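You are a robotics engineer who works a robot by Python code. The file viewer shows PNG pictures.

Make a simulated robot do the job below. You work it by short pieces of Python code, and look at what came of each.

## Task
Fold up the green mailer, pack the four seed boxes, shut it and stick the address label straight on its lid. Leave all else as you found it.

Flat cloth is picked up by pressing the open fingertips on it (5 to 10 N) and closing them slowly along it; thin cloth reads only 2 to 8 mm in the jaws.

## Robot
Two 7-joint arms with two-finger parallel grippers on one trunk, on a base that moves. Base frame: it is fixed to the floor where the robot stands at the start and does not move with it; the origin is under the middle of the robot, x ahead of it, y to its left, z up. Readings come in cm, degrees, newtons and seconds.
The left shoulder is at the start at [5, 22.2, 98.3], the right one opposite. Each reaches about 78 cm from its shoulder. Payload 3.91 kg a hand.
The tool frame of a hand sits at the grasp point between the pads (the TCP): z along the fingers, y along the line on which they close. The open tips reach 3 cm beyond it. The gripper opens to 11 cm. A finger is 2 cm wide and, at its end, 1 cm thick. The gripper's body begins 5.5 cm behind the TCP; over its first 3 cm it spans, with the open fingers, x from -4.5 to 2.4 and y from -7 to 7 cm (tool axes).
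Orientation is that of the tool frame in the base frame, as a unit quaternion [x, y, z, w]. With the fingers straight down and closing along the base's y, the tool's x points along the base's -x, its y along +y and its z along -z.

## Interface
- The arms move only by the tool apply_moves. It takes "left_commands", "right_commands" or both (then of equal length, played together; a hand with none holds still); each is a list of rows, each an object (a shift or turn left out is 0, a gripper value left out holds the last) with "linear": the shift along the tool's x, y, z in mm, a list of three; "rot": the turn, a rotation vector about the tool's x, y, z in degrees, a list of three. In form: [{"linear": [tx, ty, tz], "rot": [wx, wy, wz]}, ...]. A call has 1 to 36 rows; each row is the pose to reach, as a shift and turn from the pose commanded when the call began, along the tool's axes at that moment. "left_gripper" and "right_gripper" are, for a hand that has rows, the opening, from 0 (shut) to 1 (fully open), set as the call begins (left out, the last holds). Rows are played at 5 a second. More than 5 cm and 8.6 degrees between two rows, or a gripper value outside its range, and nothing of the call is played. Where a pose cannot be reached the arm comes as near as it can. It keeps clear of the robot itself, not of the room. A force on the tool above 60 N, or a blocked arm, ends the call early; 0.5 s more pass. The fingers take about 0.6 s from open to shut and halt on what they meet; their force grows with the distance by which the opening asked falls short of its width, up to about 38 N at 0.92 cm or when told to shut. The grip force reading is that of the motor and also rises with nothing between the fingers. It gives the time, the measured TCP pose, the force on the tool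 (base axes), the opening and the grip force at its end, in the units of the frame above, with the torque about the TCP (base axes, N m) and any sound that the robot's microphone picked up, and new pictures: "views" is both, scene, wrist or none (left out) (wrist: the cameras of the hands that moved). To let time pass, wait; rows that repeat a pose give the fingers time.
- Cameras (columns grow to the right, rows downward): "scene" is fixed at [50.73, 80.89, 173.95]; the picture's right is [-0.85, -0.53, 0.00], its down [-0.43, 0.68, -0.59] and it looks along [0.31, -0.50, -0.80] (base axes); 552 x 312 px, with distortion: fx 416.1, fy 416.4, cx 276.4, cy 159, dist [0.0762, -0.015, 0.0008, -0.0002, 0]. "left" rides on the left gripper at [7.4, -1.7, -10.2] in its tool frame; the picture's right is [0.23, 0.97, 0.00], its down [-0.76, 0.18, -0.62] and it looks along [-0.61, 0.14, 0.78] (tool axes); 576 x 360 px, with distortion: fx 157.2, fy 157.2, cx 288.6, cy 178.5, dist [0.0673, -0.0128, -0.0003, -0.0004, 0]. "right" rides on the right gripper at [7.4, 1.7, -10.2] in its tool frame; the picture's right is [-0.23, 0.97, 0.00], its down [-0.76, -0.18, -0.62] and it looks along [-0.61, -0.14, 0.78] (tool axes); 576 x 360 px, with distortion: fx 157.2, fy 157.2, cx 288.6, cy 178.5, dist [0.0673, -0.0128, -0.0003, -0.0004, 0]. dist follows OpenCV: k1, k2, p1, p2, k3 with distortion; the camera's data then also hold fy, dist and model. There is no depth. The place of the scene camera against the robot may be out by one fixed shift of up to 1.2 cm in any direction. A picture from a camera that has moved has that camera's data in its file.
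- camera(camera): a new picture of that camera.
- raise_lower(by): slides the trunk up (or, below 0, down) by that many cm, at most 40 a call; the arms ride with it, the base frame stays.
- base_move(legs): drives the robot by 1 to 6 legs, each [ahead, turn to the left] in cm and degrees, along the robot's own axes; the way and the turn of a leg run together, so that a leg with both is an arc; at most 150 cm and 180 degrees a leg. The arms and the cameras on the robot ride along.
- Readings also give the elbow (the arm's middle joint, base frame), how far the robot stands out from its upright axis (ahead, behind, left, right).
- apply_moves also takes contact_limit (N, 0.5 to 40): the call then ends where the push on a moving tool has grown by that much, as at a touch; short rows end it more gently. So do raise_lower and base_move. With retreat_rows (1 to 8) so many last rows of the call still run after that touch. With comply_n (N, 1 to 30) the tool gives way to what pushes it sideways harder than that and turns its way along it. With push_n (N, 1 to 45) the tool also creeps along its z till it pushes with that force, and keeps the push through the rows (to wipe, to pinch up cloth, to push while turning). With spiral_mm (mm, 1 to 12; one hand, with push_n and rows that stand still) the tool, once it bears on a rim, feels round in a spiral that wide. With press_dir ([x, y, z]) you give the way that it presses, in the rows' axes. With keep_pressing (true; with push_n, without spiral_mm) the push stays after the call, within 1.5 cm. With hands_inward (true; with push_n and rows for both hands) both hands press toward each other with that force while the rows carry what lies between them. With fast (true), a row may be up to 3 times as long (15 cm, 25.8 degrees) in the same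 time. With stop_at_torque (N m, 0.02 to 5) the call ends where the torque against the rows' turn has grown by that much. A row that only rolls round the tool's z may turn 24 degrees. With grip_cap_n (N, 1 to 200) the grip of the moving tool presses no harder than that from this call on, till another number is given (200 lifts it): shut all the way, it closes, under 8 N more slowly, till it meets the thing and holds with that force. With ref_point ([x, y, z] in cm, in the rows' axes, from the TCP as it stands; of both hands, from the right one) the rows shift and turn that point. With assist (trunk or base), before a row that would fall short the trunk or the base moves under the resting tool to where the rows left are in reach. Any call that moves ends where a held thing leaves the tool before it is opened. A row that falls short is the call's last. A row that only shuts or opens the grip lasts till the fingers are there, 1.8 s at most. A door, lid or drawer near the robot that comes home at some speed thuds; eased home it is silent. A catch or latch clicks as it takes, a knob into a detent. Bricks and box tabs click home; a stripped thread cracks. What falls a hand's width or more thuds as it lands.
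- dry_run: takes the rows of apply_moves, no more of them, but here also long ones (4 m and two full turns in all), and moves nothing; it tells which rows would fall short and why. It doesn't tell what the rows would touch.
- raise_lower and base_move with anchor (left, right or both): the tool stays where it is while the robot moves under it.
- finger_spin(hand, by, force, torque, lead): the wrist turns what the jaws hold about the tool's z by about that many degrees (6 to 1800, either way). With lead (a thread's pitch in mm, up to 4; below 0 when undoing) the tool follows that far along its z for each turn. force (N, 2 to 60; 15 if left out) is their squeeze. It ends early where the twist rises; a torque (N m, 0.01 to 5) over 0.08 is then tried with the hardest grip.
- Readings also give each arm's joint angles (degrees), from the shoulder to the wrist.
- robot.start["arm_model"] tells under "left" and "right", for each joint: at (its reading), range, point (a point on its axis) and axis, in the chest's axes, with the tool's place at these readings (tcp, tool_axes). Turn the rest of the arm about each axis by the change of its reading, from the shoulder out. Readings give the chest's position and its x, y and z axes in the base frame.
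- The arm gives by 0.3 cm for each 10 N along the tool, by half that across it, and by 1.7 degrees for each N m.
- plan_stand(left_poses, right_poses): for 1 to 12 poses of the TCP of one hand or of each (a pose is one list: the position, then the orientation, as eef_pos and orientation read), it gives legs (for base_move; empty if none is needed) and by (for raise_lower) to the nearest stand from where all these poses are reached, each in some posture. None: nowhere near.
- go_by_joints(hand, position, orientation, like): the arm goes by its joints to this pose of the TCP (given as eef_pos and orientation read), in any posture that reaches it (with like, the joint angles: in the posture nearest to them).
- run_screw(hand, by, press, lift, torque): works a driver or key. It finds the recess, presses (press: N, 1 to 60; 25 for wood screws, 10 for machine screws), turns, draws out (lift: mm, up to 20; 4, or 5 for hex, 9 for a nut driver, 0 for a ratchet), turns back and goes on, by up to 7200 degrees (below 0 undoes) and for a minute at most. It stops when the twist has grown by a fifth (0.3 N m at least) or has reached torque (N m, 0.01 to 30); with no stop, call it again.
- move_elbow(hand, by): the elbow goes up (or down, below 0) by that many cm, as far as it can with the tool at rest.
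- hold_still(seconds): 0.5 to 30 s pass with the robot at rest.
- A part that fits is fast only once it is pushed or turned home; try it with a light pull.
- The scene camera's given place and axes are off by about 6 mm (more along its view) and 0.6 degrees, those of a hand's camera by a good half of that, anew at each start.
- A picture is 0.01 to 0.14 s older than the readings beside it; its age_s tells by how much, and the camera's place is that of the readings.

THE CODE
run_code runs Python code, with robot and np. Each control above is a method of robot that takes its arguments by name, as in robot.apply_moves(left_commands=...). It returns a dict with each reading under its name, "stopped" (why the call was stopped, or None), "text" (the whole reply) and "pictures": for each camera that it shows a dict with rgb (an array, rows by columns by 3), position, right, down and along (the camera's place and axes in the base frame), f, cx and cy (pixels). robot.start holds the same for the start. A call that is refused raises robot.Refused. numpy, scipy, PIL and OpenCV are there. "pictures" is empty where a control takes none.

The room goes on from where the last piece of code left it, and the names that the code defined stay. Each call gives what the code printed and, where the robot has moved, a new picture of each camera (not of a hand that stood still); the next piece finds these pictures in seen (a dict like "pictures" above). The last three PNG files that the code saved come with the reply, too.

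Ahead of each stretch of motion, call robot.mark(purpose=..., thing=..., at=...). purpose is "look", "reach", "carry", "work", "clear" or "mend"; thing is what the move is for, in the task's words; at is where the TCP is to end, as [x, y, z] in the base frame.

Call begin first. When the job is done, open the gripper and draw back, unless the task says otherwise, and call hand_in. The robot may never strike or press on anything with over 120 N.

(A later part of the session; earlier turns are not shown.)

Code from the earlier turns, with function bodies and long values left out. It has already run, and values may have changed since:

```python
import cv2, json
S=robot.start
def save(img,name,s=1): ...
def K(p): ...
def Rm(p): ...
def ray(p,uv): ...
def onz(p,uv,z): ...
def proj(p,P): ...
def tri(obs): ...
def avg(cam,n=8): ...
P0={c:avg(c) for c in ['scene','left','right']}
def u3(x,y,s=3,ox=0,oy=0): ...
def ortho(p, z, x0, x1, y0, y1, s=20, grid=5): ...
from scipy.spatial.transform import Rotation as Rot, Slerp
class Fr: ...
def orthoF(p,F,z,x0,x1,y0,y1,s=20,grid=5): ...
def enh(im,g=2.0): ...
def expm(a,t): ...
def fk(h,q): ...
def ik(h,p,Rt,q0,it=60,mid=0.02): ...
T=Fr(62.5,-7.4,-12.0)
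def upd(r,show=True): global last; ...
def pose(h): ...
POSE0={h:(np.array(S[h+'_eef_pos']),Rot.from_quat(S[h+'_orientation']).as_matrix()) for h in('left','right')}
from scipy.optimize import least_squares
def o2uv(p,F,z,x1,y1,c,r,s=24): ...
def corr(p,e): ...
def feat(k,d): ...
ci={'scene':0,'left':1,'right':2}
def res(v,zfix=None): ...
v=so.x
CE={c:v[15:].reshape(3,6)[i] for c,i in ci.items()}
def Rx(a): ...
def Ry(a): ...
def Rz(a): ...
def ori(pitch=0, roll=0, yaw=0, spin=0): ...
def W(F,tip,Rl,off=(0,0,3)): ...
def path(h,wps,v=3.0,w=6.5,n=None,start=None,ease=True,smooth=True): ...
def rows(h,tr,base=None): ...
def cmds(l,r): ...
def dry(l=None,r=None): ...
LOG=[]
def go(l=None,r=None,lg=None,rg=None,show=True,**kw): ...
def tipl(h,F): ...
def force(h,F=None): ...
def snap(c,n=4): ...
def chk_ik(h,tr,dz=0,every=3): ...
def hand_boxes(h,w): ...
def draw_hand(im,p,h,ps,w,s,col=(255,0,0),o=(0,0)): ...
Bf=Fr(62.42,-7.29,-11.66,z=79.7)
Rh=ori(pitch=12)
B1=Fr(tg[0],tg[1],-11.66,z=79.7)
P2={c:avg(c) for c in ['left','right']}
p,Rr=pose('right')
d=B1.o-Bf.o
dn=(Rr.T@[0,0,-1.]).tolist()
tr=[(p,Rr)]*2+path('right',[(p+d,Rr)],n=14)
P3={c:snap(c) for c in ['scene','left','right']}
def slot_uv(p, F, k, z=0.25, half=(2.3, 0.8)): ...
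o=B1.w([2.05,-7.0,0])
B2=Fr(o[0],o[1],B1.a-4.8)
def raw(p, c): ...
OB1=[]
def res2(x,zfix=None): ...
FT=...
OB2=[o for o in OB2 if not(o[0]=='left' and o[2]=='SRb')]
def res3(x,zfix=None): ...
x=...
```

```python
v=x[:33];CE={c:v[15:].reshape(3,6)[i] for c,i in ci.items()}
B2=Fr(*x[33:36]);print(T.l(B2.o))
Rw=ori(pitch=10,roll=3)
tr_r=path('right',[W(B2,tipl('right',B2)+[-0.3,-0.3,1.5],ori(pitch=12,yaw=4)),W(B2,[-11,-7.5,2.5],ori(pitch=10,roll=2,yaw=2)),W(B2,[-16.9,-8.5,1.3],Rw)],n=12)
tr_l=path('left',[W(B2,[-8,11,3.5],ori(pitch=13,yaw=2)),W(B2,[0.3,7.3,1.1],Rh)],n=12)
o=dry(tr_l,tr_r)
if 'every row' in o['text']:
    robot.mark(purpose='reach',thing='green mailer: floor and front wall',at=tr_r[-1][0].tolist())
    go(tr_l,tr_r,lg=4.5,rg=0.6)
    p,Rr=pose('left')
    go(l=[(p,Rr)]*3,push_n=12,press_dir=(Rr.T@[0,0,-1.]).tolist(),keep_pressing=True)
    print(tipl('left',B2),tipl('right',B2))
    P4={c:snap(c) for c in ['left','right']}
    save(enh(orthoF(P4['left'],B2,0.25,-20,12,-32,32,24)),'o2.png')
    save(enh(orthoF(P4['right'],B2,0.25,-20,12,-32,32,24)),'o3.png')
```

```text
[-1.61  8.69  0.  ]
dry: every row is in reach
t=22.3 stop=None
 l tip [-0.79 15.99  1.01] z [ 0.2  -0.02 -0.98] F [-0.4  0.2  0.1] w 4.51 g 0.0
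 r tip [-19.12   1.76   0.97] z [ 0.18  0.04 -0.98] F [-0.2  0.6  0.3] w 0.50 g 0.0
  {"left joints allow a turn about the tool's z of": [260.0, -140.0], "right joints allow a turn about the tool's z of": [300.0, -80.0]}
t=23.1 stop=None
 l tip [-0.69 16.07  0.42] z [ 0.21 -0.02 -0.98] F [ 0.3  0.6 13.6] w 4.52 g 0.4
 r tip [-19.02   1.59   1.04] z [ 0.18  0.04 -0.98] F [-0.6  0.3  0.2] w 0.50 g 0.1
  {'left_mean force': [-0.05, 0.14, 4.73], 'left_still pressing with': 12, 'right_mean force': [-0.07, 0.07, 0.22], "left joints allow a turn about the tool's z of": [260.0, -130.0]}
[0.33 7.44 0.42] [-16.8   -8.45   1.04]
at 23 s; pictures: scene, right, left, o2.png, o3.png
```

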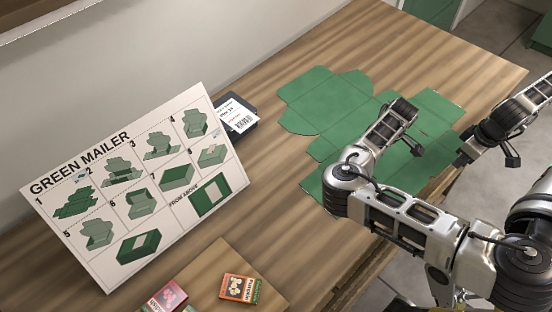

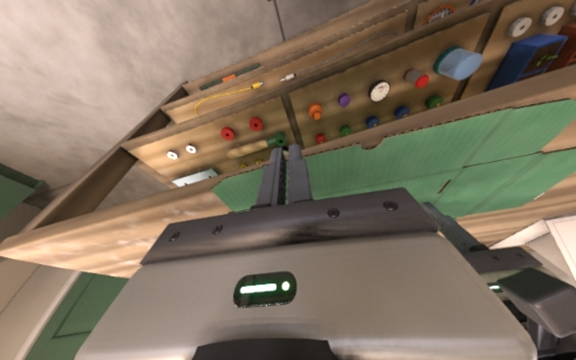

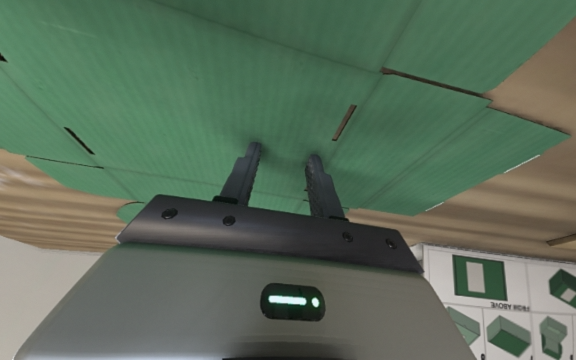

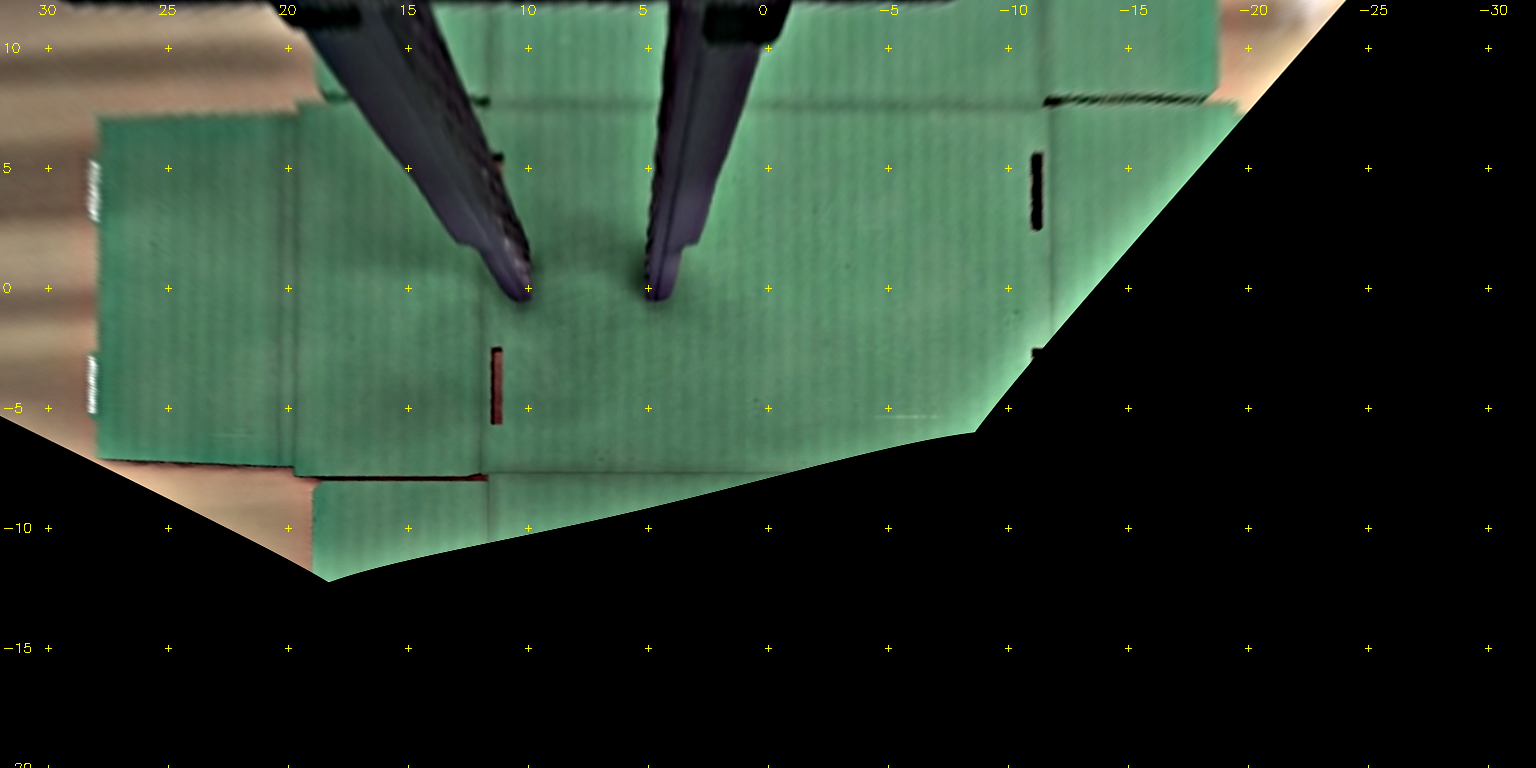

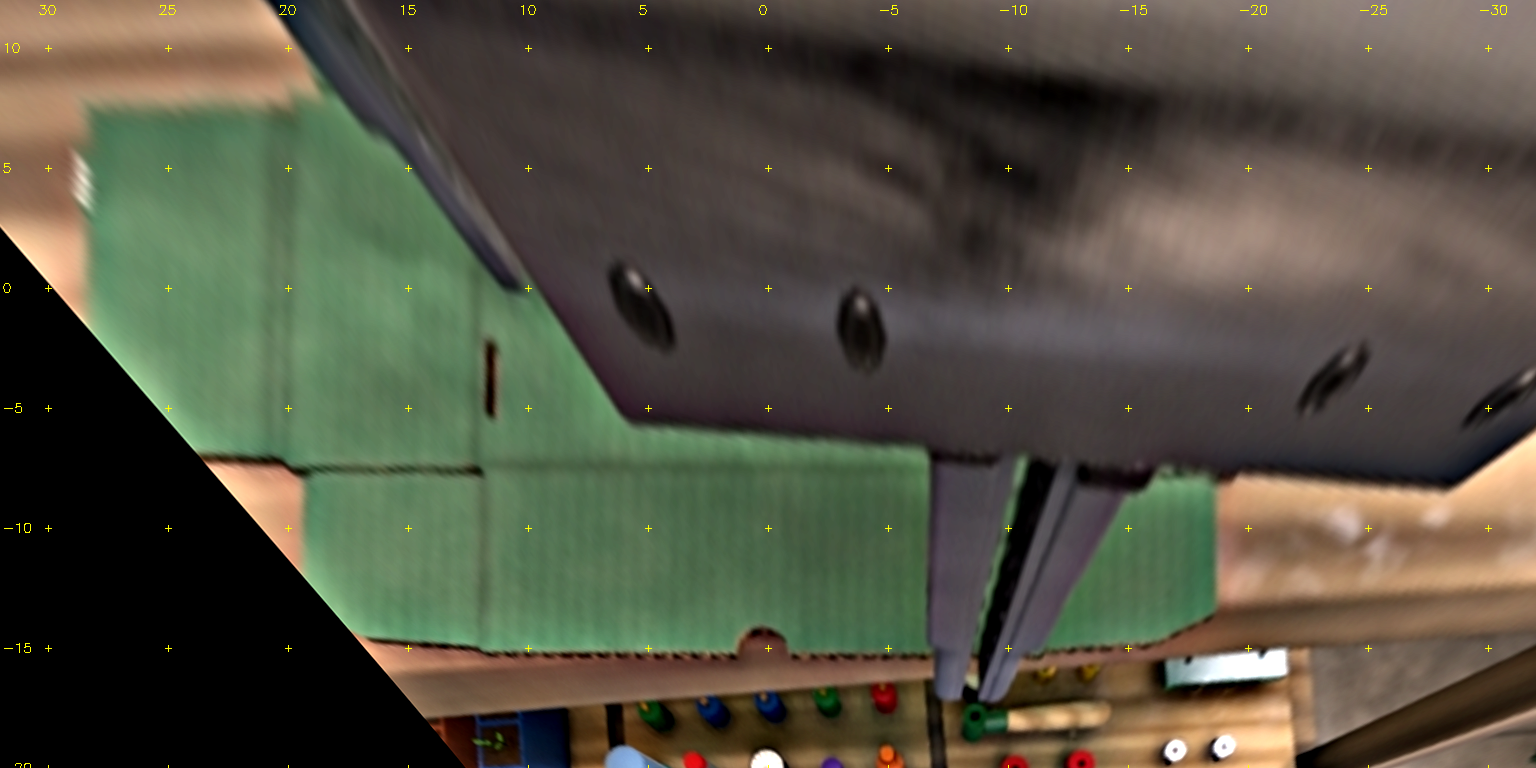

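```python
def fw_pose(th,p,y=-8.5,d=2.0,gap=0.0,F=None,roll=3):
    t=np.radians(th);pr=np.radians(p);zz=np.array([np.sin(pr),-np.cos(pr)]);n=np.array([np.cos(pr),np.sin(pr)])
    Hh=np.array([-7.68,0.13]);u=np.array([-np.cos(t),np.sin(t)]);out=np.array([-np.sin(t),-np.cos(t)])
    if th<=90-p: c=Hh+7.66*u+0.13*out+d*zz
    else: c=Hh+(7.66-d)*u+0.13*out
    c=c-(1.0+gap)*n
    return W(F or B2,[c[0],y,c[1]],ori(pitch=p,roll=roll))
wp=[fw_pose(0,12,gap=0.2),fw_pose(2,12,gap=-0.03)]+[fw_pose(th,np.interp(th,[0,30,80],[12,12,22]),gap=-0.05) for th in(7,14,22,31,41,52,63,74,85,96,105)]
tr=path('right',wp[:1],n=4)+wp[1:]+[wp[-1]]*3
o=dry(r=tr)
if 'every row' in o['text']:
    robot.mark(purpose='work',thing='green mailer: front wall',at=tr[-1][0].tolist())
    go(r=tr)
    print(tipl('right',B2))
```

```text
dry: every row is in reach
t=27.0 stop=None
 l tip [-0.58 15.89  0.51] z [ 0.21 -0.02 -0.98] F [ 2.  -0.4 10.8] w 4.48 g 0.2
 r tip [-9.74  0.73  5.23] z [ 0.37  0.02 -0.93] F [ 0.8 -0.3  1.3] w 0.50 g 0.2
  {'left_mean force': [1.31, -0.66, 10.99], 'left_still pressing with': 12, 'right_mean force': [-0.04, -0.22, -0.09], "right joints allow a turn about the tool's z of": [320.0, -80.0]}
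[-7.47 -8.58  5.23]
at 27 s; pictures: scene, right
```

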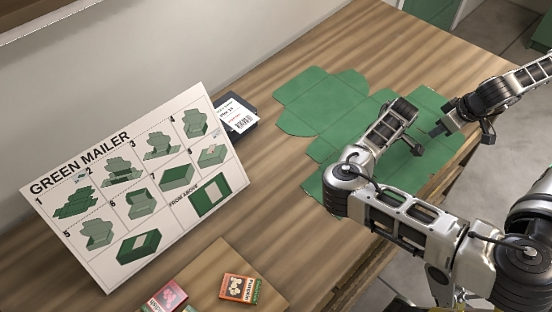

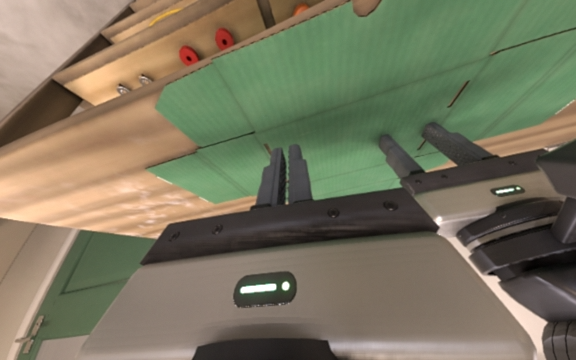

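```python
P5={c:snap(c) for c in ['scene','left','right']}
save(enh(orthoF(P5['left'],B2,0.25,-20,12,-32,32,24)),'o2.png')
save(enh(orthoF(P5['right'],B2,0.25,-20,12,-32,32,24)),'o3.png')
save(enh(orthoF(P5['scene'],B2,0.25,-20,42,-32,32,16)),'o1.png')
```

```text
at 27 s; pictures: o2.png, o3.png, o1.png
```

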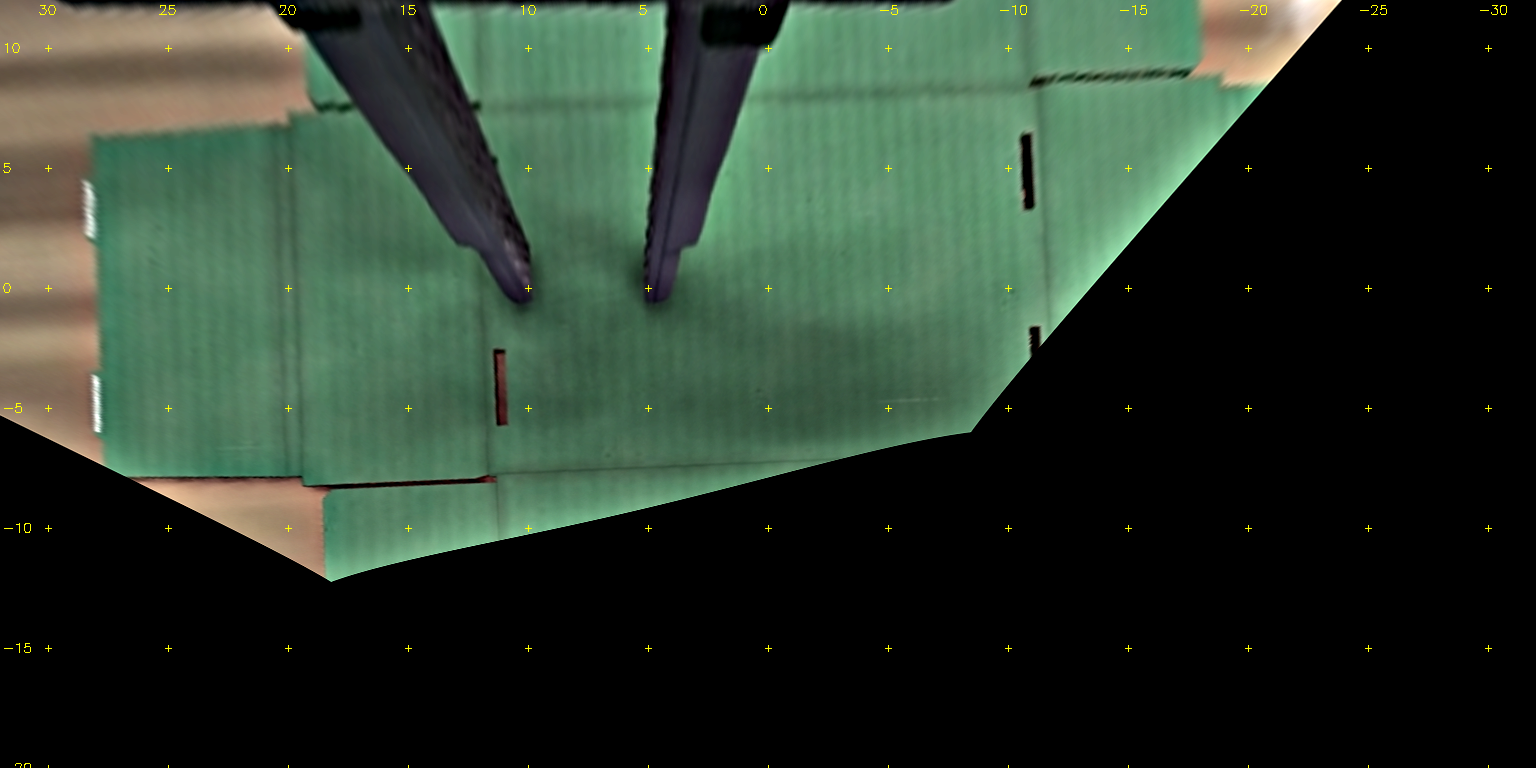

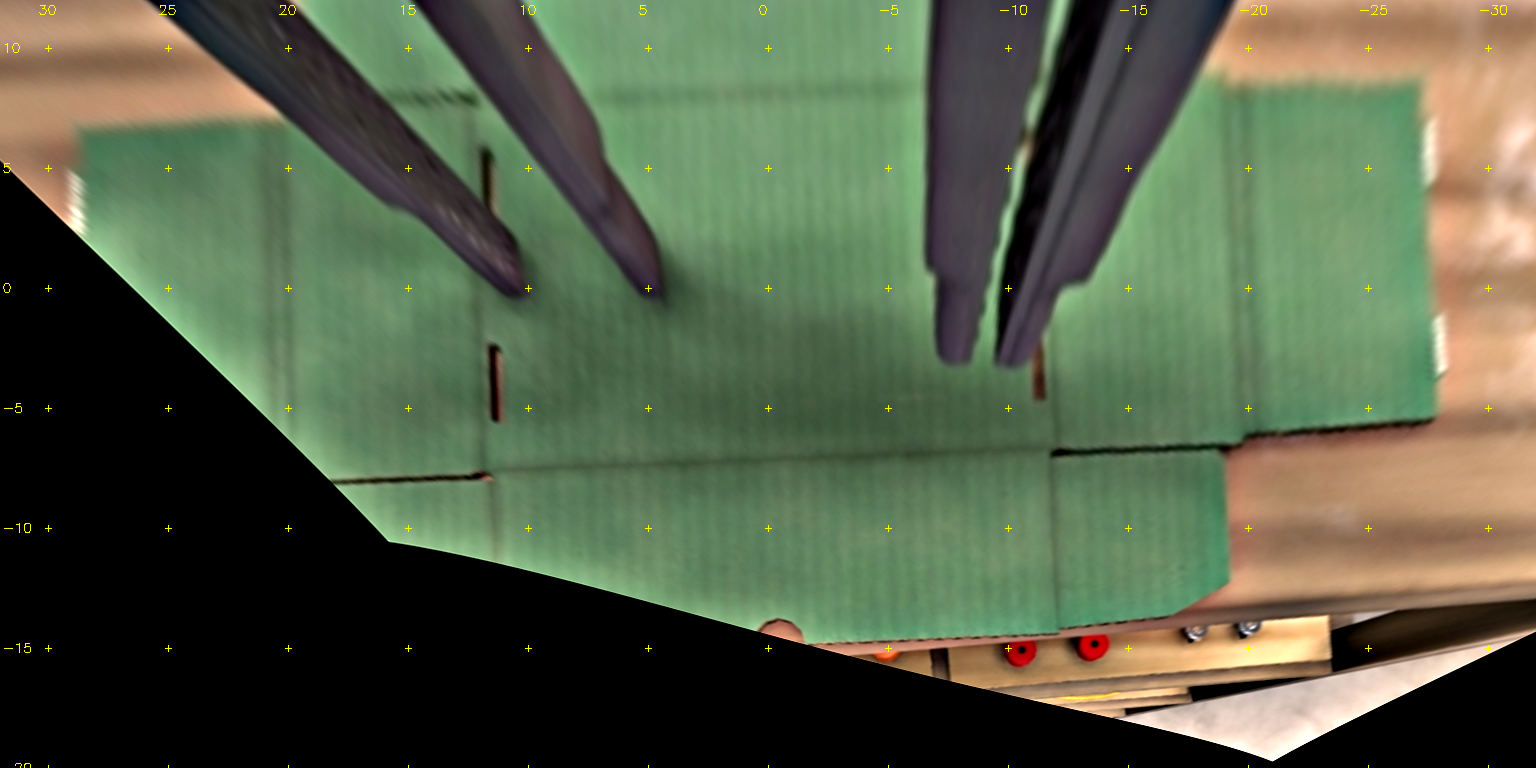

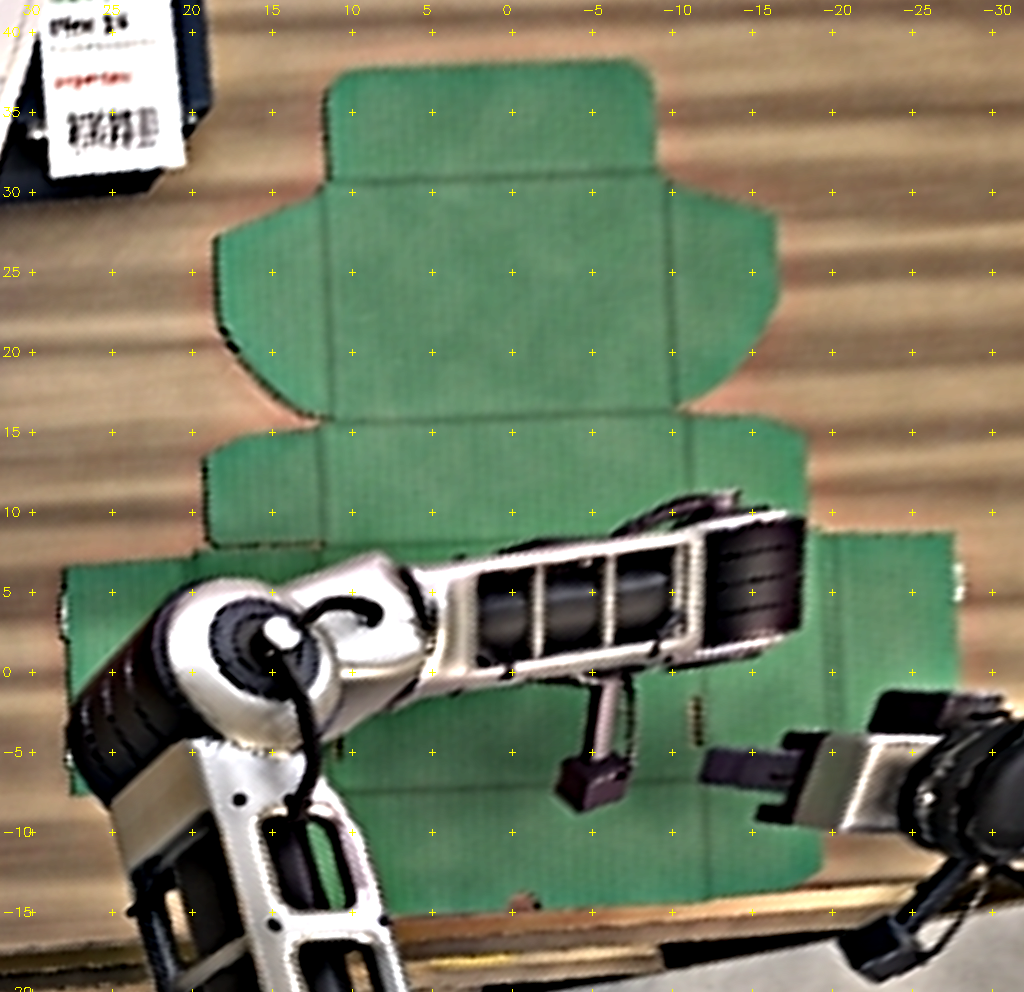

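```python
o=B2.w([0.42,0.17,0]);B3=Fr(o[0],o[1],B2.a+2.44)
print(np.linalg.norm(fk('right',[0,0,0,144,0,0,0])[3][5]-fk('right',[0,0,0,144,0,0,0])[3][1]))
Rv=ori()
tr_l=path('left',[W(B3,tipl('left',B3)+[0.3,0.6,1.8],ori(pitch=11)),W(B3,[8.6,21.5,2.2],ori(pitch=2)),W(B3,[9.3,23.5,0.5],Rv)],n=11)
tr_r=path('right',[W(B3,[8,-21.5,2.5],ori(pitch=3)),W(B3,[9.3,-23.5,0.5],Rv)],n=11)
for z in(0.25,0.1,0.03,0.03,0.03,0.03):
    tr_l.append(W(B3,[9.3,23.5,z],Rv));tr_r.append(W(B3,[9.3,-23.5,z],Rv))
o=dry(tr_l,tr_r)
if 'every row' in o['text']:
    robot.mark(purpose='mend',thing='green mailer: side flaps, to draw it over the table edge',at=tr_r[-1][0].tolist())
    go(tr_l,tr_r,lg=1.0,rg=1.0)
    print(tipl('left',B3),tipl('right',B3))
```

```text
21.918284123905178
dry: every row is in reach
t=30.5 stop=None
 l tip [ 8.83 32.02  0.1 ] z [-0.  0. -1.] F [-0.9 -0.6 10.3] w 1.02 g 0.2
 r tip [  7.51 -15.03   0.08] z [ 0. -0. -1.] F [ 0.6 -0.8  0. ] w 1.02 g 0.2
  {'left_mean force': [-1.83, 0.51, 11.54], 'right_mean force': [0.15, -0.03, 0.26], "left joints allow a turn about the tool's z of": [210.0, -130.0], "right joints allow a turn about the tool's z of": [340.0, -10.0]}
[ 9.15 23.55  0.1 ] [  9.56 -23.52   0.08]
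at 31 s; pictures: scene, right, left
```

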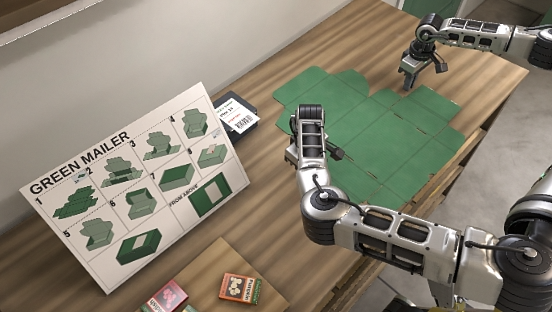

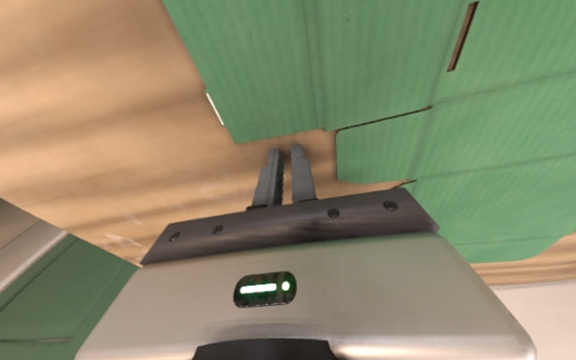

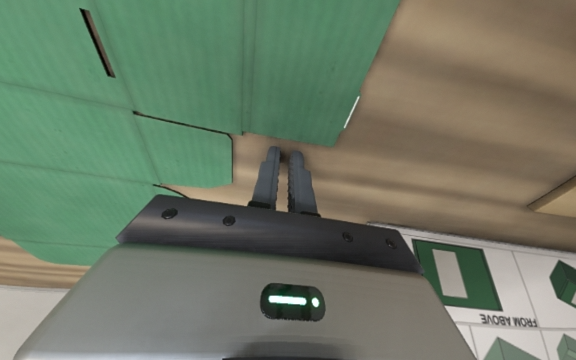

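```python
CMD={};VAR={}
def est_cmd(h,o=None):
    o=o or last;p,Rr=pose(h);f=np.array(o.get(h+'_mean force',o[h+'_wrist_force']),float)
    if np.linalg.norm(f)<1.5 or (h+'_still pressing with' in o): f=np.array(o[h+'_wrist_force'],float)*(h+'_still pressing with' in o)
    ft=Rr.T@f;return p-Rr@(ft*[.015,.015,.03]),Rr
for h in('left','right'): CMD[h]=est_cmd(h);VAR[h]=1.0
def cmds(l,r):
    n=max(len(l or []),len(r or []));k={}
    if l: k['left_commands']=rows('left',l+[l[-1]]*(n-len(l)),CMD['left'])
    if r: k['right_commands']=rows('right',r+[r[-1]]*(n-len(r)),CMD['right'])
    return k
def go(l=None,r=None,lg=None,rg=None,show=True,**kw):
    k=cmds(l,r)
    if lg is not None:k['left_gripper']=min(1,lg/11)
    if rg is not None:k['right_gripper']=min(1,rg/11)
    o=upd(robot.apply_moves(**k,**kw),False); LOG.append({a:b for a,b in o.items() if a!='pictures'})
    print('t=%.1f'%o['clock'],o['stopped'] or '',{a:b for a,b in o.items() if a not in S and 'joints allow' not in a and 'mean force' not in a and not a.startswith('stopped')} or '')
    for h,tr in(('left',l),('right',r)):
        m=est_cmd(h,o)
        if (tr and (o['stopped'] or 'push_n' in kw or 'comply_n' in kw)) or (h+'_still pressing with' in o): CMD[h]=m;VAR[h]=1.5
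        elif tr:
            e=m[0]-tr[-1][0];er=Rot.from_matrix(m[1]@tr[-1][1].T)
            if np.linalg.norm(e)>0.45: print('  !',h,'off target by',np.round(BF.R.T@e,2),round(np.degrees(er.magnitude()),1))
            g=VAR[h]/(VAR[h]+1);VAR[h]=VAR[h]*(1-g)+0.08
            CMD[h]=(tr[-1][0]+g*e,Rot.from_rotvec(er.as_rotvec()*g*(np.linalg.norm(o[h+'_wrist_torque'])<0.15)).as_matrix()@tr[-1][1])
        f=o.get(h+'_mean force');p,Rr=pose(h)
        print(' ',h[0],'tip',tipl(h,BF),'z',BF.R.T@Rr[:,2],'F',np.round(force(h,BF),1),'mean',None if f is None else np.round(BF.R.T@np.array(f),2),'T',np.round(BF.R.T@np.array(o[h+'_wrist_torque']),2),'w',o[h+'_gripper_width'],'g',o[h+'_grasp_force'])
    return o
_path=path
def path(h,wps,**k):
    if k.get('start') is None: k['start']=CMD[h]
    return _path(h,wps,**k)
BF=B3
zl,zr=B3.l(CMD['left'][0])[2]-3,B3.l(CMD['right'][0])[2]-3
print(zl,zr)
tr_l=[W(B3,[9.15,23.5,zl+0.2],Rv)]*2+_path('left',[W(B3,[4.0,23.5,zl+0.2],Rv)],start=W(B3,[9.15,23.5,zl+0.2],Rv),n=9)
tr_r=[W(B3,[9.3,-23.5,zr],Rv)]*2+_path('right',[W(B3,[4.0,-23.5,zr],Rv)],start=W(B3,[9.15,-23.5,zr],Rv),n=9)
robot.mark(purpose='mend',thing='green mailer: draw it over the table edge',at=tr_r[-1][0].tolist())
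go(tr_l,tr_r,push_n=2)
o=B3.w([-4.33,0,0]);B4=Fr(o[0],o[1],B3.a)
P6={c:snap(c) for c in ['scene','left','right']}
save(enh(orthoF(P6['left'],B4,0.25,-5,20,0,32,30)),'o2.png')
save(enh(orthoF(P6['right'],B4,0.25,-5,20,-32,0,30)),'o3.png')
save(enh(orthoF(P6['scene'],B4,0.25,-20,42,-32,32,16)),'o1.png')
```

```text
-0.24613396283122313 0.0799999999999983
t=33.2  
  l tip [ 3.88 23.55  0.02] z [-0. -0. -1.] F [0.9 0.5 1.7] mean None T [ 0.02 -0.04  0.01] w 1.01 g 0.1
  r tip [  4.05 -23.52   0.03] z [ 0.  0. -1.] F [ 2.2 -0.1  3.3] mean None T [-0.05 -0.05  0.01] w 1.01 g 0.0
at 33 s; pictures: scene, right, left, o2.png, o3.png, o1.png
```

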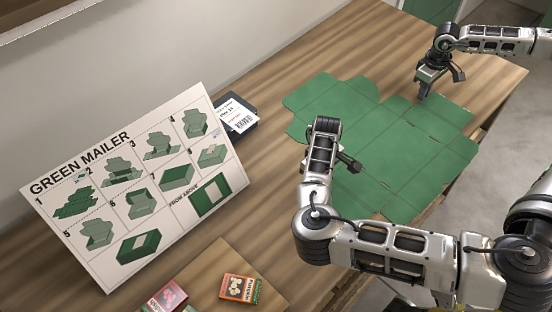

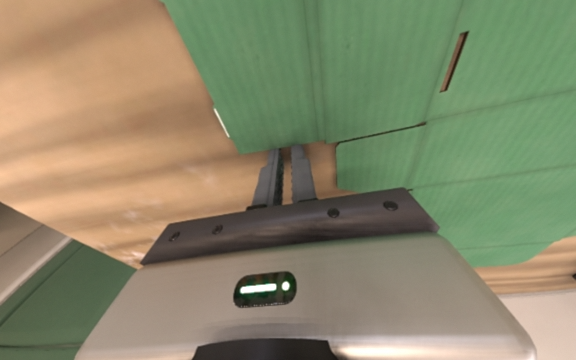

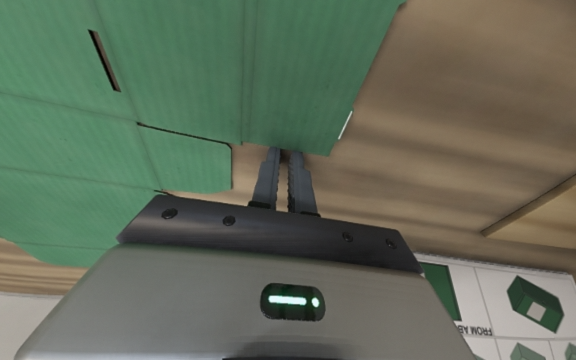

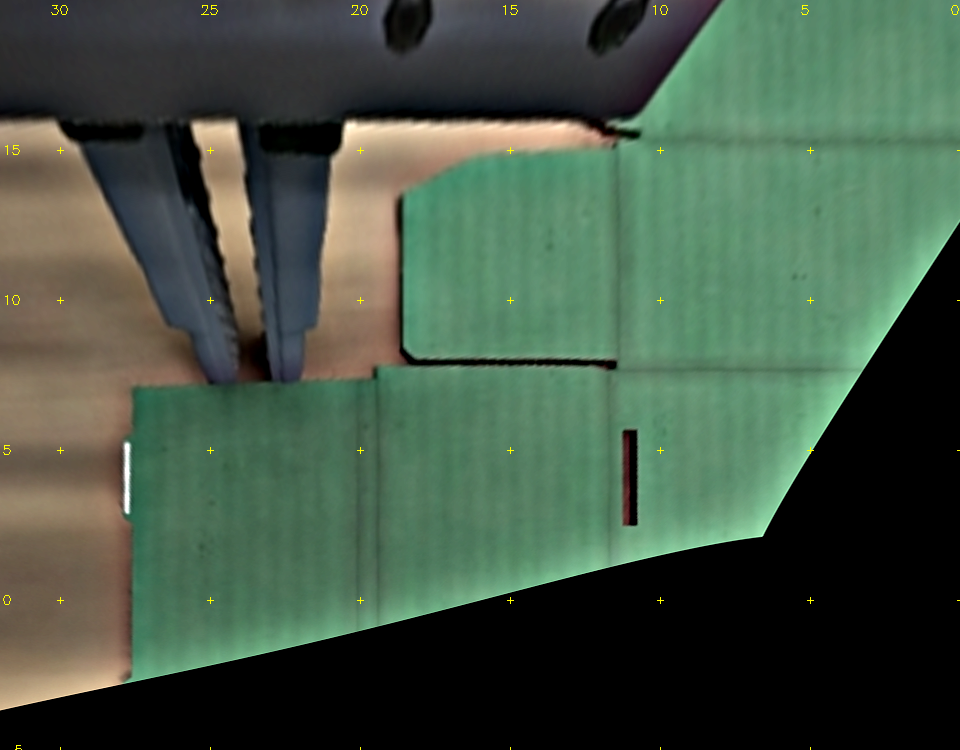

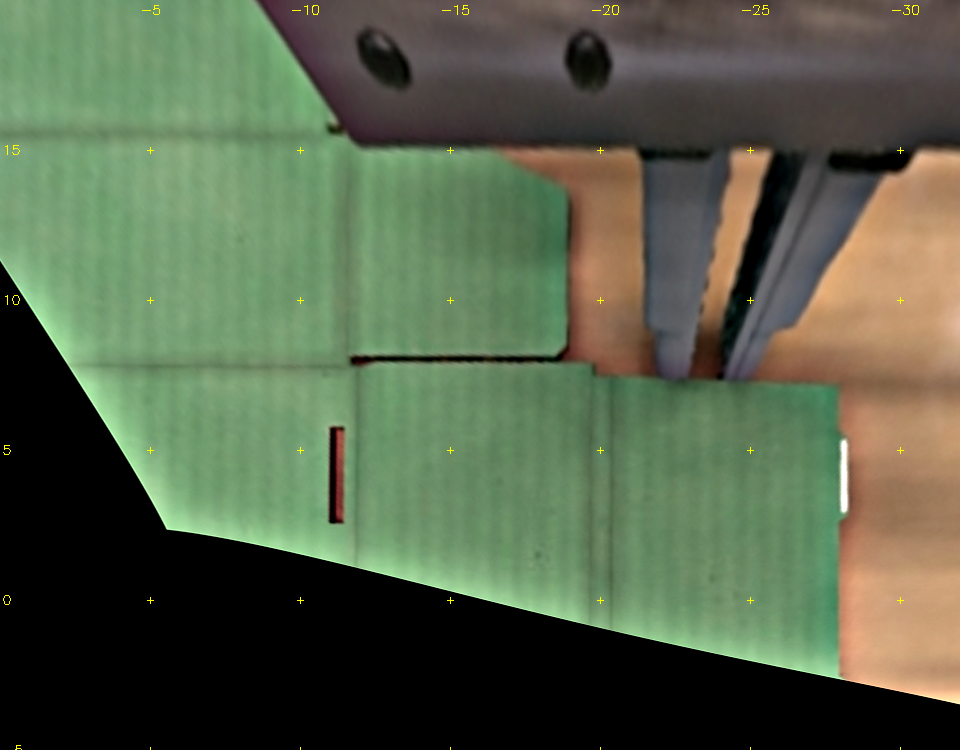

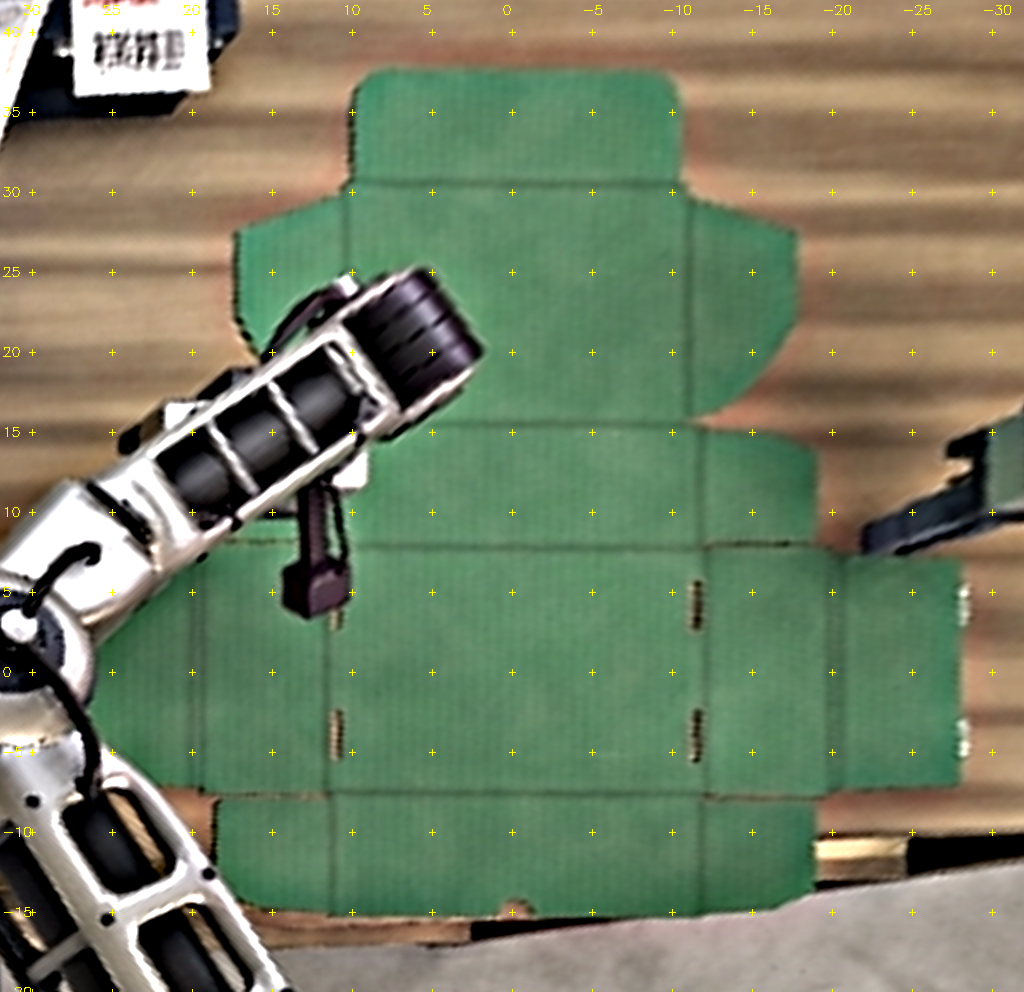

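```python
o=B4.w([0.08,-0.12,0]);B4=Fr(o[0],o[1],B4.a+0.1);BF=B4
def fw_pose(th,p,y=8,d=2.6,gap=0.0,roll=-8):
    t=np.radians(th);pr=np.radians(p);zz=np.array([np.sin(pr),-np.cos(pr)]);n=np.array([np.cos(pr),np.sin(pr)])
    Hh=np.array([-7.68,0.13]);u=np.array([-np.cos(t),np.sin(t)]);out=np.array([-np.sin(t),-np.cos(t)])
    if th<=90-p: c=Hh+7.66*u+0.13*out+d*zz
    else: c=Hh+(7.66-d)*u+0.13*out
    c=c-(1.0+gap)*n
    return W(BF,[c[0],y,c[1]],ori(pitch=p,roll=roll))
tr_l=path('left',[W(BF,tipl('left',BF)+[0.5,0,2.0],ori(pitch=2)),W(BF,[-12,10,3.0],ori(pitch=18,roll=-6)),W(BF,[-17.8,8,1.5],ori(pitch=24,roll=-8)),fw_pose(0,28,gap=0.35)],n=18)
tr_r=path('right',[W(BF,tipl('right',BF)+[0.5,0,2.0],ori(pitch=2)),W(BF,[1,-7.5,2.5],ori(pitch=11)),W(BF,[0.3,-5.6,0.9],Rh)],n=18)
dry(tr_l,tr_r)
arc=[fw_pose(th,28) for th in(0,10,20,30,45,60,75,90,105,120)]
dry(tr_l+arc,tr_r);chk_ik('left',tr_l+arc)
```

```text
dry: left hand would fall short: row 14, 15, 16, 17, 18 (row 14: the arm would meet the robot's body; short by 0.8 cm and 1.0 degrees; the last pose is in reach with the trunk moved by -15.0 cm; with assist the robot looks for a place from which the rows are in reach)
dry: left hand would fall short: row 14, 15, 16, 17, 18, 19, 20 (row 14: the arm would meet the robot's body; short by 0.8 cm and 1.0 degrees; another posture of the arm reaches the last pose; with assist the robot looks for a place from which the rows are in reach)
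0 [ 77.  32. -91.  87.  78. -81.  57.] err 0.0 0.0 elbow [-13.  55.  28.]
3 [ 77.  34. -91.  94.  74. -79.  63.] err 0.0 0.0 elbow [-14.  56.  28.]
6 [ 76.  33. -92. 110.  66. -80.  80.] err 0.0 0.0 elbow [-13.  56.  28.]
9 [ 73.  25. -96. 124.  55. -86. 103.] err 0.0 0.0 elbow [-12.  52.  26.]
12 [  69.   13. -102.  133.   43.  -97.  122.] err 0.0 0.0 elbow [-12.  46.  23.]
15 [  64.    6. -111.  133.   31. -103.  131.] err 0.0 0.0 elbow [-13.  42.  20.]
18 [  62.    8. -114.  127.   24.  -98.  128.] err 0.0 0.0 elbow [-13.  44.  19.]
21 [  64.    9. -108.  131.   30. -101.  125.] err 0.0 0.0 elbow [-13.  44.  21.]
24 [  70.   13. -100.  130.   37.  -99.  119.] err 0.0 0.0 elbow [-12.  46.  24.]
27 [ 72.  16. -99. 125.  39. -93. 114.] err 0.0 0.0 elbow [-12.  47.  25.]
at 33 s; pictures: scene
```

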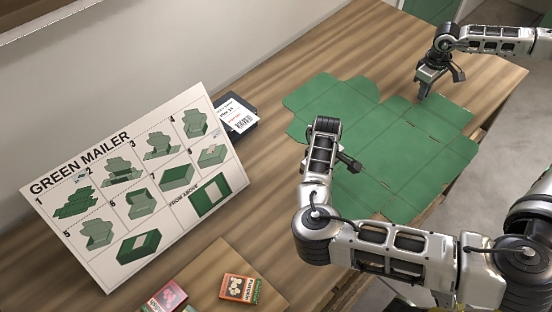

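```python
for p0,rl,yy in((20,-8,8),(20,-20,9),(24,-25,9.5),(16,-10,9)):
    tl=path('left',[W(BF,tipl('left',BF)+[0.5,0,2.0],ori(pitch=2)),W(BF,[-12,11,3.0],ori(pitch=p0-8,roll=rl*.8)),W(BF,[-17.2,yy,1.5],ori(pitch=p0-3,roll=rl)),fw_pose(0,p0,gap=0.3,y=yy,roll=rl)],n=18)
    arc=[fw_pose(th,p0,y=yy,roll=rl) for th in(0,10,20,30,45,60,75,90,105,120)]
    print(p0,rl);dry(tl+arc,tr_r)
```

```text
20 -8
dry: left hand would fall short: row 15, 16, 17 (row 15: the arm would meet the robot's body; short by 0.5 cm and 1.0 degrees; another posture of the arm reaches the last pose; with assist the robot looks for a place from which the rows are in reach)
20 -20
dry: left hand would fall short: row 15, 16, 17 (row 15: the arm would meet the robot's body; short by 0.5 cm and 1.0 degrees; another posture of the arm reaches the last pose; with assist the robot looks for a place from which the rows are in reach)
24 -25
dry: left hand would fall short: row 15, 16, 17, 18, 19 (row 15: the arm would meet the robot's body; short by 1.3 cm and 2.0 degrees; another posture of the arm reaches the last pose; with assist the robot looks for a place from which the rows are in reach)
16 -10
dry: every row is in reach
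at 33 s; pictures: scene
```

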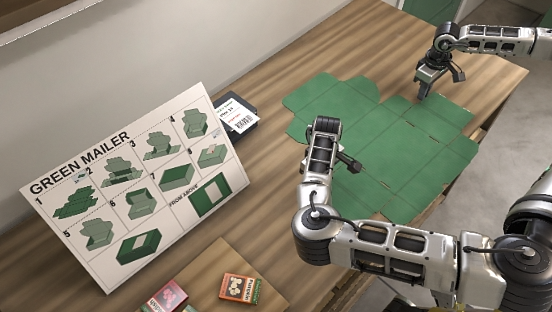

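```python
tr_l=path('left',[W(BF,tipl('left',BF)+[0.5,0,2.0],ori(pitch=2)),W(BF,[-12,11,3.0],ori(pitch=9,roll=-5)),W(BF,[-17.0,8.5,1.5],ori(pitch=13,roll=-7)),fw_pose(0,20,gap=0.3,y=8.5,roll=-7)],n=17)
tr_r=path('right',[W(BF,tipl('right',BF)+[0.5,0,2.0],ori(pitch=2)),W(BF,[1,-7.5,2.5],ori(pitch=11)),W(BF,[0.3,-5.6,0.8],Rh)],n=17)
o=dry(tr_l,tr_r)
def press(h,n,rows_=4):
    return go(**{h[0]:[CMD[h]]*rows_},push_n=n,press_dir=(CMD[h][1].T@[0,0,-1.]).tolist(),keep_pressing=True)
if 'every row' in o['text']:
    robot.mark(purpose='reach',thing='green mailer: floor and front wall',at=tr_l[-1][0].tolist())
    go(tr_l,tr_r,lg=0.5,rg=10)
    press('right',25)
    robot.mark(purpose='work',thing='green mailer: front wall',at=fw_pose(110,26,y=8.5,roll=-7)[0].tolist())
    tr=[fw_pose(th,np.interp(th,[0,20],[20,24]),y=8.5,roll=-7,gap=-0.05) for th in(0,4,8,13,18,18,18,18,18)]
    go(l=tr)
```

```text
dry: every row is in reach
t=37.0  
  l tip [-15.6    8.51  -2.75] z [ 0.34 -0.11 -0.93] F [-0.3 -0.6  1. ] mean None T [-0.    0.02 -0.04] w 0.41 g 0.0
  r tip [ 0.45 -5.53  0.64] z [ 0.2  -0.   -0.98] F [-0.   0.1 -0.1] mean None T [-0.02 -0.01  0.02] w 9.97 g 0.0
t=37.9  {'right_still pressing with': 25}
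  l tip [-15.7    8.45  -2.78] z [ 0.34 -0.11 -0.93] F [-0.9  0.2 -0.1] mean [-0.15  0.13 -0.08] T [ 0.04  0.02 -0.01] w 0.41 g 0.1
  r tip [ 0.42 -5.54  0.5 ] z [ 0.21  0.   -0.98] F [-5.6 -4.5 26. ] mean [-2.43 -2.04 13.26] T [-0.08  0.24  0.02] w 9.95 g 0.1
t=39.8  {'right_still pressing with': 25}
  l tip [-14.96   8.51  -0.47] z [ 0.4  -0.11 -0.91] F [-4.3  0.3 -3. ] mean [-2.79  0.86 -3.34] T [-0.01  0.05 -0.02] w 0.41 g 0.0
  r tip [ 0.46 -5.51  0.5 ] z [ 0.21 -0.   -0.98] F [-3.6 -4.6 25.3] mean [-3.91 -3.85 25.4 ] T [-0.07  0.19 -0.07] w 9.96 g 0.2
at 40 s; pictures: scene, right, left
```

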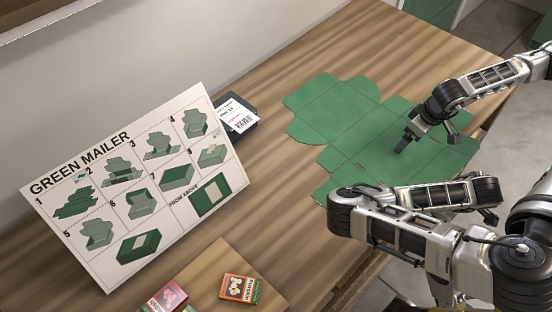

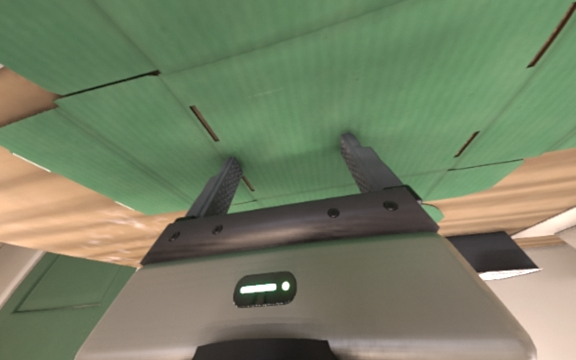

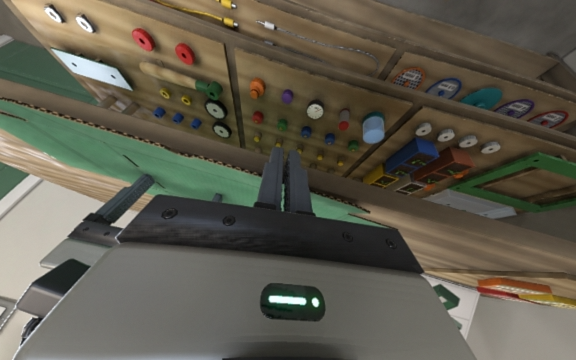

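```python
TH=0.26
def mir(P,s): return [(a,s*b) for a,b in P]
PAN={'base':(None,None,None,[(-7.68,-11.75),(7.68,-11.75),(7.68,11.75),(-7.68,11.75)]),
 'F':('base',(-7.68,0),(0,1),[(-7.68,-11.5),(-7.68,11.5),(-15.36,11.5),(-15.36,-11.5)]),
 'B':('base',(7.68,0),(0,-1),[(7.68,-11.5),(7.68,11.5),(15.3,11.5),(15.3,-11.5)]),
 'L':('B',(15.3,0),(0,-1),[(15.3,-10.77),(15.3,10.77),(30.36,10.77),(30.36,-10.77)]),
 'K':('L',(30.36,0),(0,-1),[(30.36,-10.3),(30.36,10.3),(35.7,10.3),(36.9,9.8),(37.45,8.5),(37.45,-8.5),(36.9,-9.8),(35.7,-10.3)])}
for s,c in((1,'l'),(-1,'r')):
    PAN['EF'+c]=('F',(0,s*11.5),(s,0),mir([(-7.98,11.5),(-7.98,18.4),(-8.4,18.8),(-13.6,18.8),(-14.85,16.3),(-15.1,11.5)],s))
    PAN['EB'+c]=('B',(0,s*11.5),(s,0),mir([(7.98,11.5),(7.98,18.4),(8.4,18.8),(13.6,18.8),(14.85,16.3),(15.1,11.5)],s))
    PAN['D'+c]=('L',(0,s*10.77),(s,0),mir([(15.5,10.77),(16.4,13.2),(18.6,15.5),(22.0,17.58),(27.3,17.58),(29.8,10.77)],s))
    PAN['O'+c]=('base',(0,s*11.75),(s,0),mir([(-7.8,11.75),(7.8,11.75),(7.8,19.5),(-7.8,19.5)],s))
    PAN['S'+c]=('O'+c,(0,s*19.5),(s,0),mir([(-7.4,19.5),(7.4,19.5),(7.4,20.2),(-7.4,20.2)],s))
    PAN['I'+c]=('S'+c,(0,s*20.2),(s,0),mir([(-7.4,20.2),(7.4,20.2),(7.07,27.73),(-7.07,27.73)],s))
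ANG={k:0. for k in PAN}
def ptf(k,A):
    par,o,ax,_=PAN[k]
    if par is None: return np.eye(3),np.zeros(3)
    Rp,tp=ptf(par,A);E=expm(np.array([ax[0],ax[1],0.]),np.radians(A[k]));o=np.array([o[0],o[1],TH/2])
    return Rp@E,tp+Rp@(o-E@o)
def ppt(k,xy,A=None,z=TH/2):
    Rr,t=ptf(k,A or ANG);xy=np.array(xy,float);return np.concatenate([xy,np.full(xy.shape[:-1]+(1,),z)],-1)@Rr.T+t
def overlay(p,A=None,F=None,s=3,crop=None,only=None,hands=False,gam=1.0):
    F=F or BF;im=p['rgb'];o=np.zeros(2)
    if crop: im=im[crop[1]:crop[3],crop[0]:crop[2]];o=np.array(crop[:2],float)
    im=cv2.resize(im,None,fx=s,fy=s,interpolation=cv2.INTER_CUBIC)
    if gam!=1: im=(255*(im/255.)**gam).astype(np.uint8)
    for k in (only or PAN):
        Q=ppt(k,PAN[k][3],A)
        for a,b in zip(Q,np.roll(Q,-1,0)):
            n=max(2,int(np.linalg.norm(b-a)/0.5))
            for u in (proj(p,F.w(a+(b-a)*np.linspace(0,1,n)[:,None]))-o+.5)*s-.5:
                if abs(u).max()<5000: cv2.circle(im,(int(round(u[0])),int(round(u[1]))),1,(255,40,200),-1)
    return im
def fit_ang(obs,keys,A=None,F=None):
    # obs: (picture, panel, flat xy or segment, uv)
    A=dict(A or ANG);F=F or BF
    def r(x):
        A.update(dict(zip(keys,x)));o=[]
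        for p,k,xy,uv in obs:
            if np.ndim(xy)==2:
                Q=proj(p,F.w(ppt(k,np.linspace(xy[0],xy[1],400),A)));o+=list(Q[np.argmin(np.linalg.norm(Q-uv,axis=1))]-uv)
            else: o+=list(proj(p,F.w(ppt(k,xy,A)))[0]-uv)
        return o
    so=least_squares(r,[A[k]+0.5 for k in keys],diff_step=1e-2);print(dict(zip(keys,so.x.round(1))),'res',np.round(so.fun,1));return dict(zip(keys,so.x))
def cams(): return {c:snap(c) for c in ['scene','left','right']}
C=cams();ANG['F']=14
save(overlay(C['left']),'o1.png');save(overlay(C['right']),'o2.png');save(overlay(C['scene'],s=6,crop=(270,50,500,240)),'o3.png')
```

```text
at 40 s; pictures: o1.png, o2.png, o3.png
```

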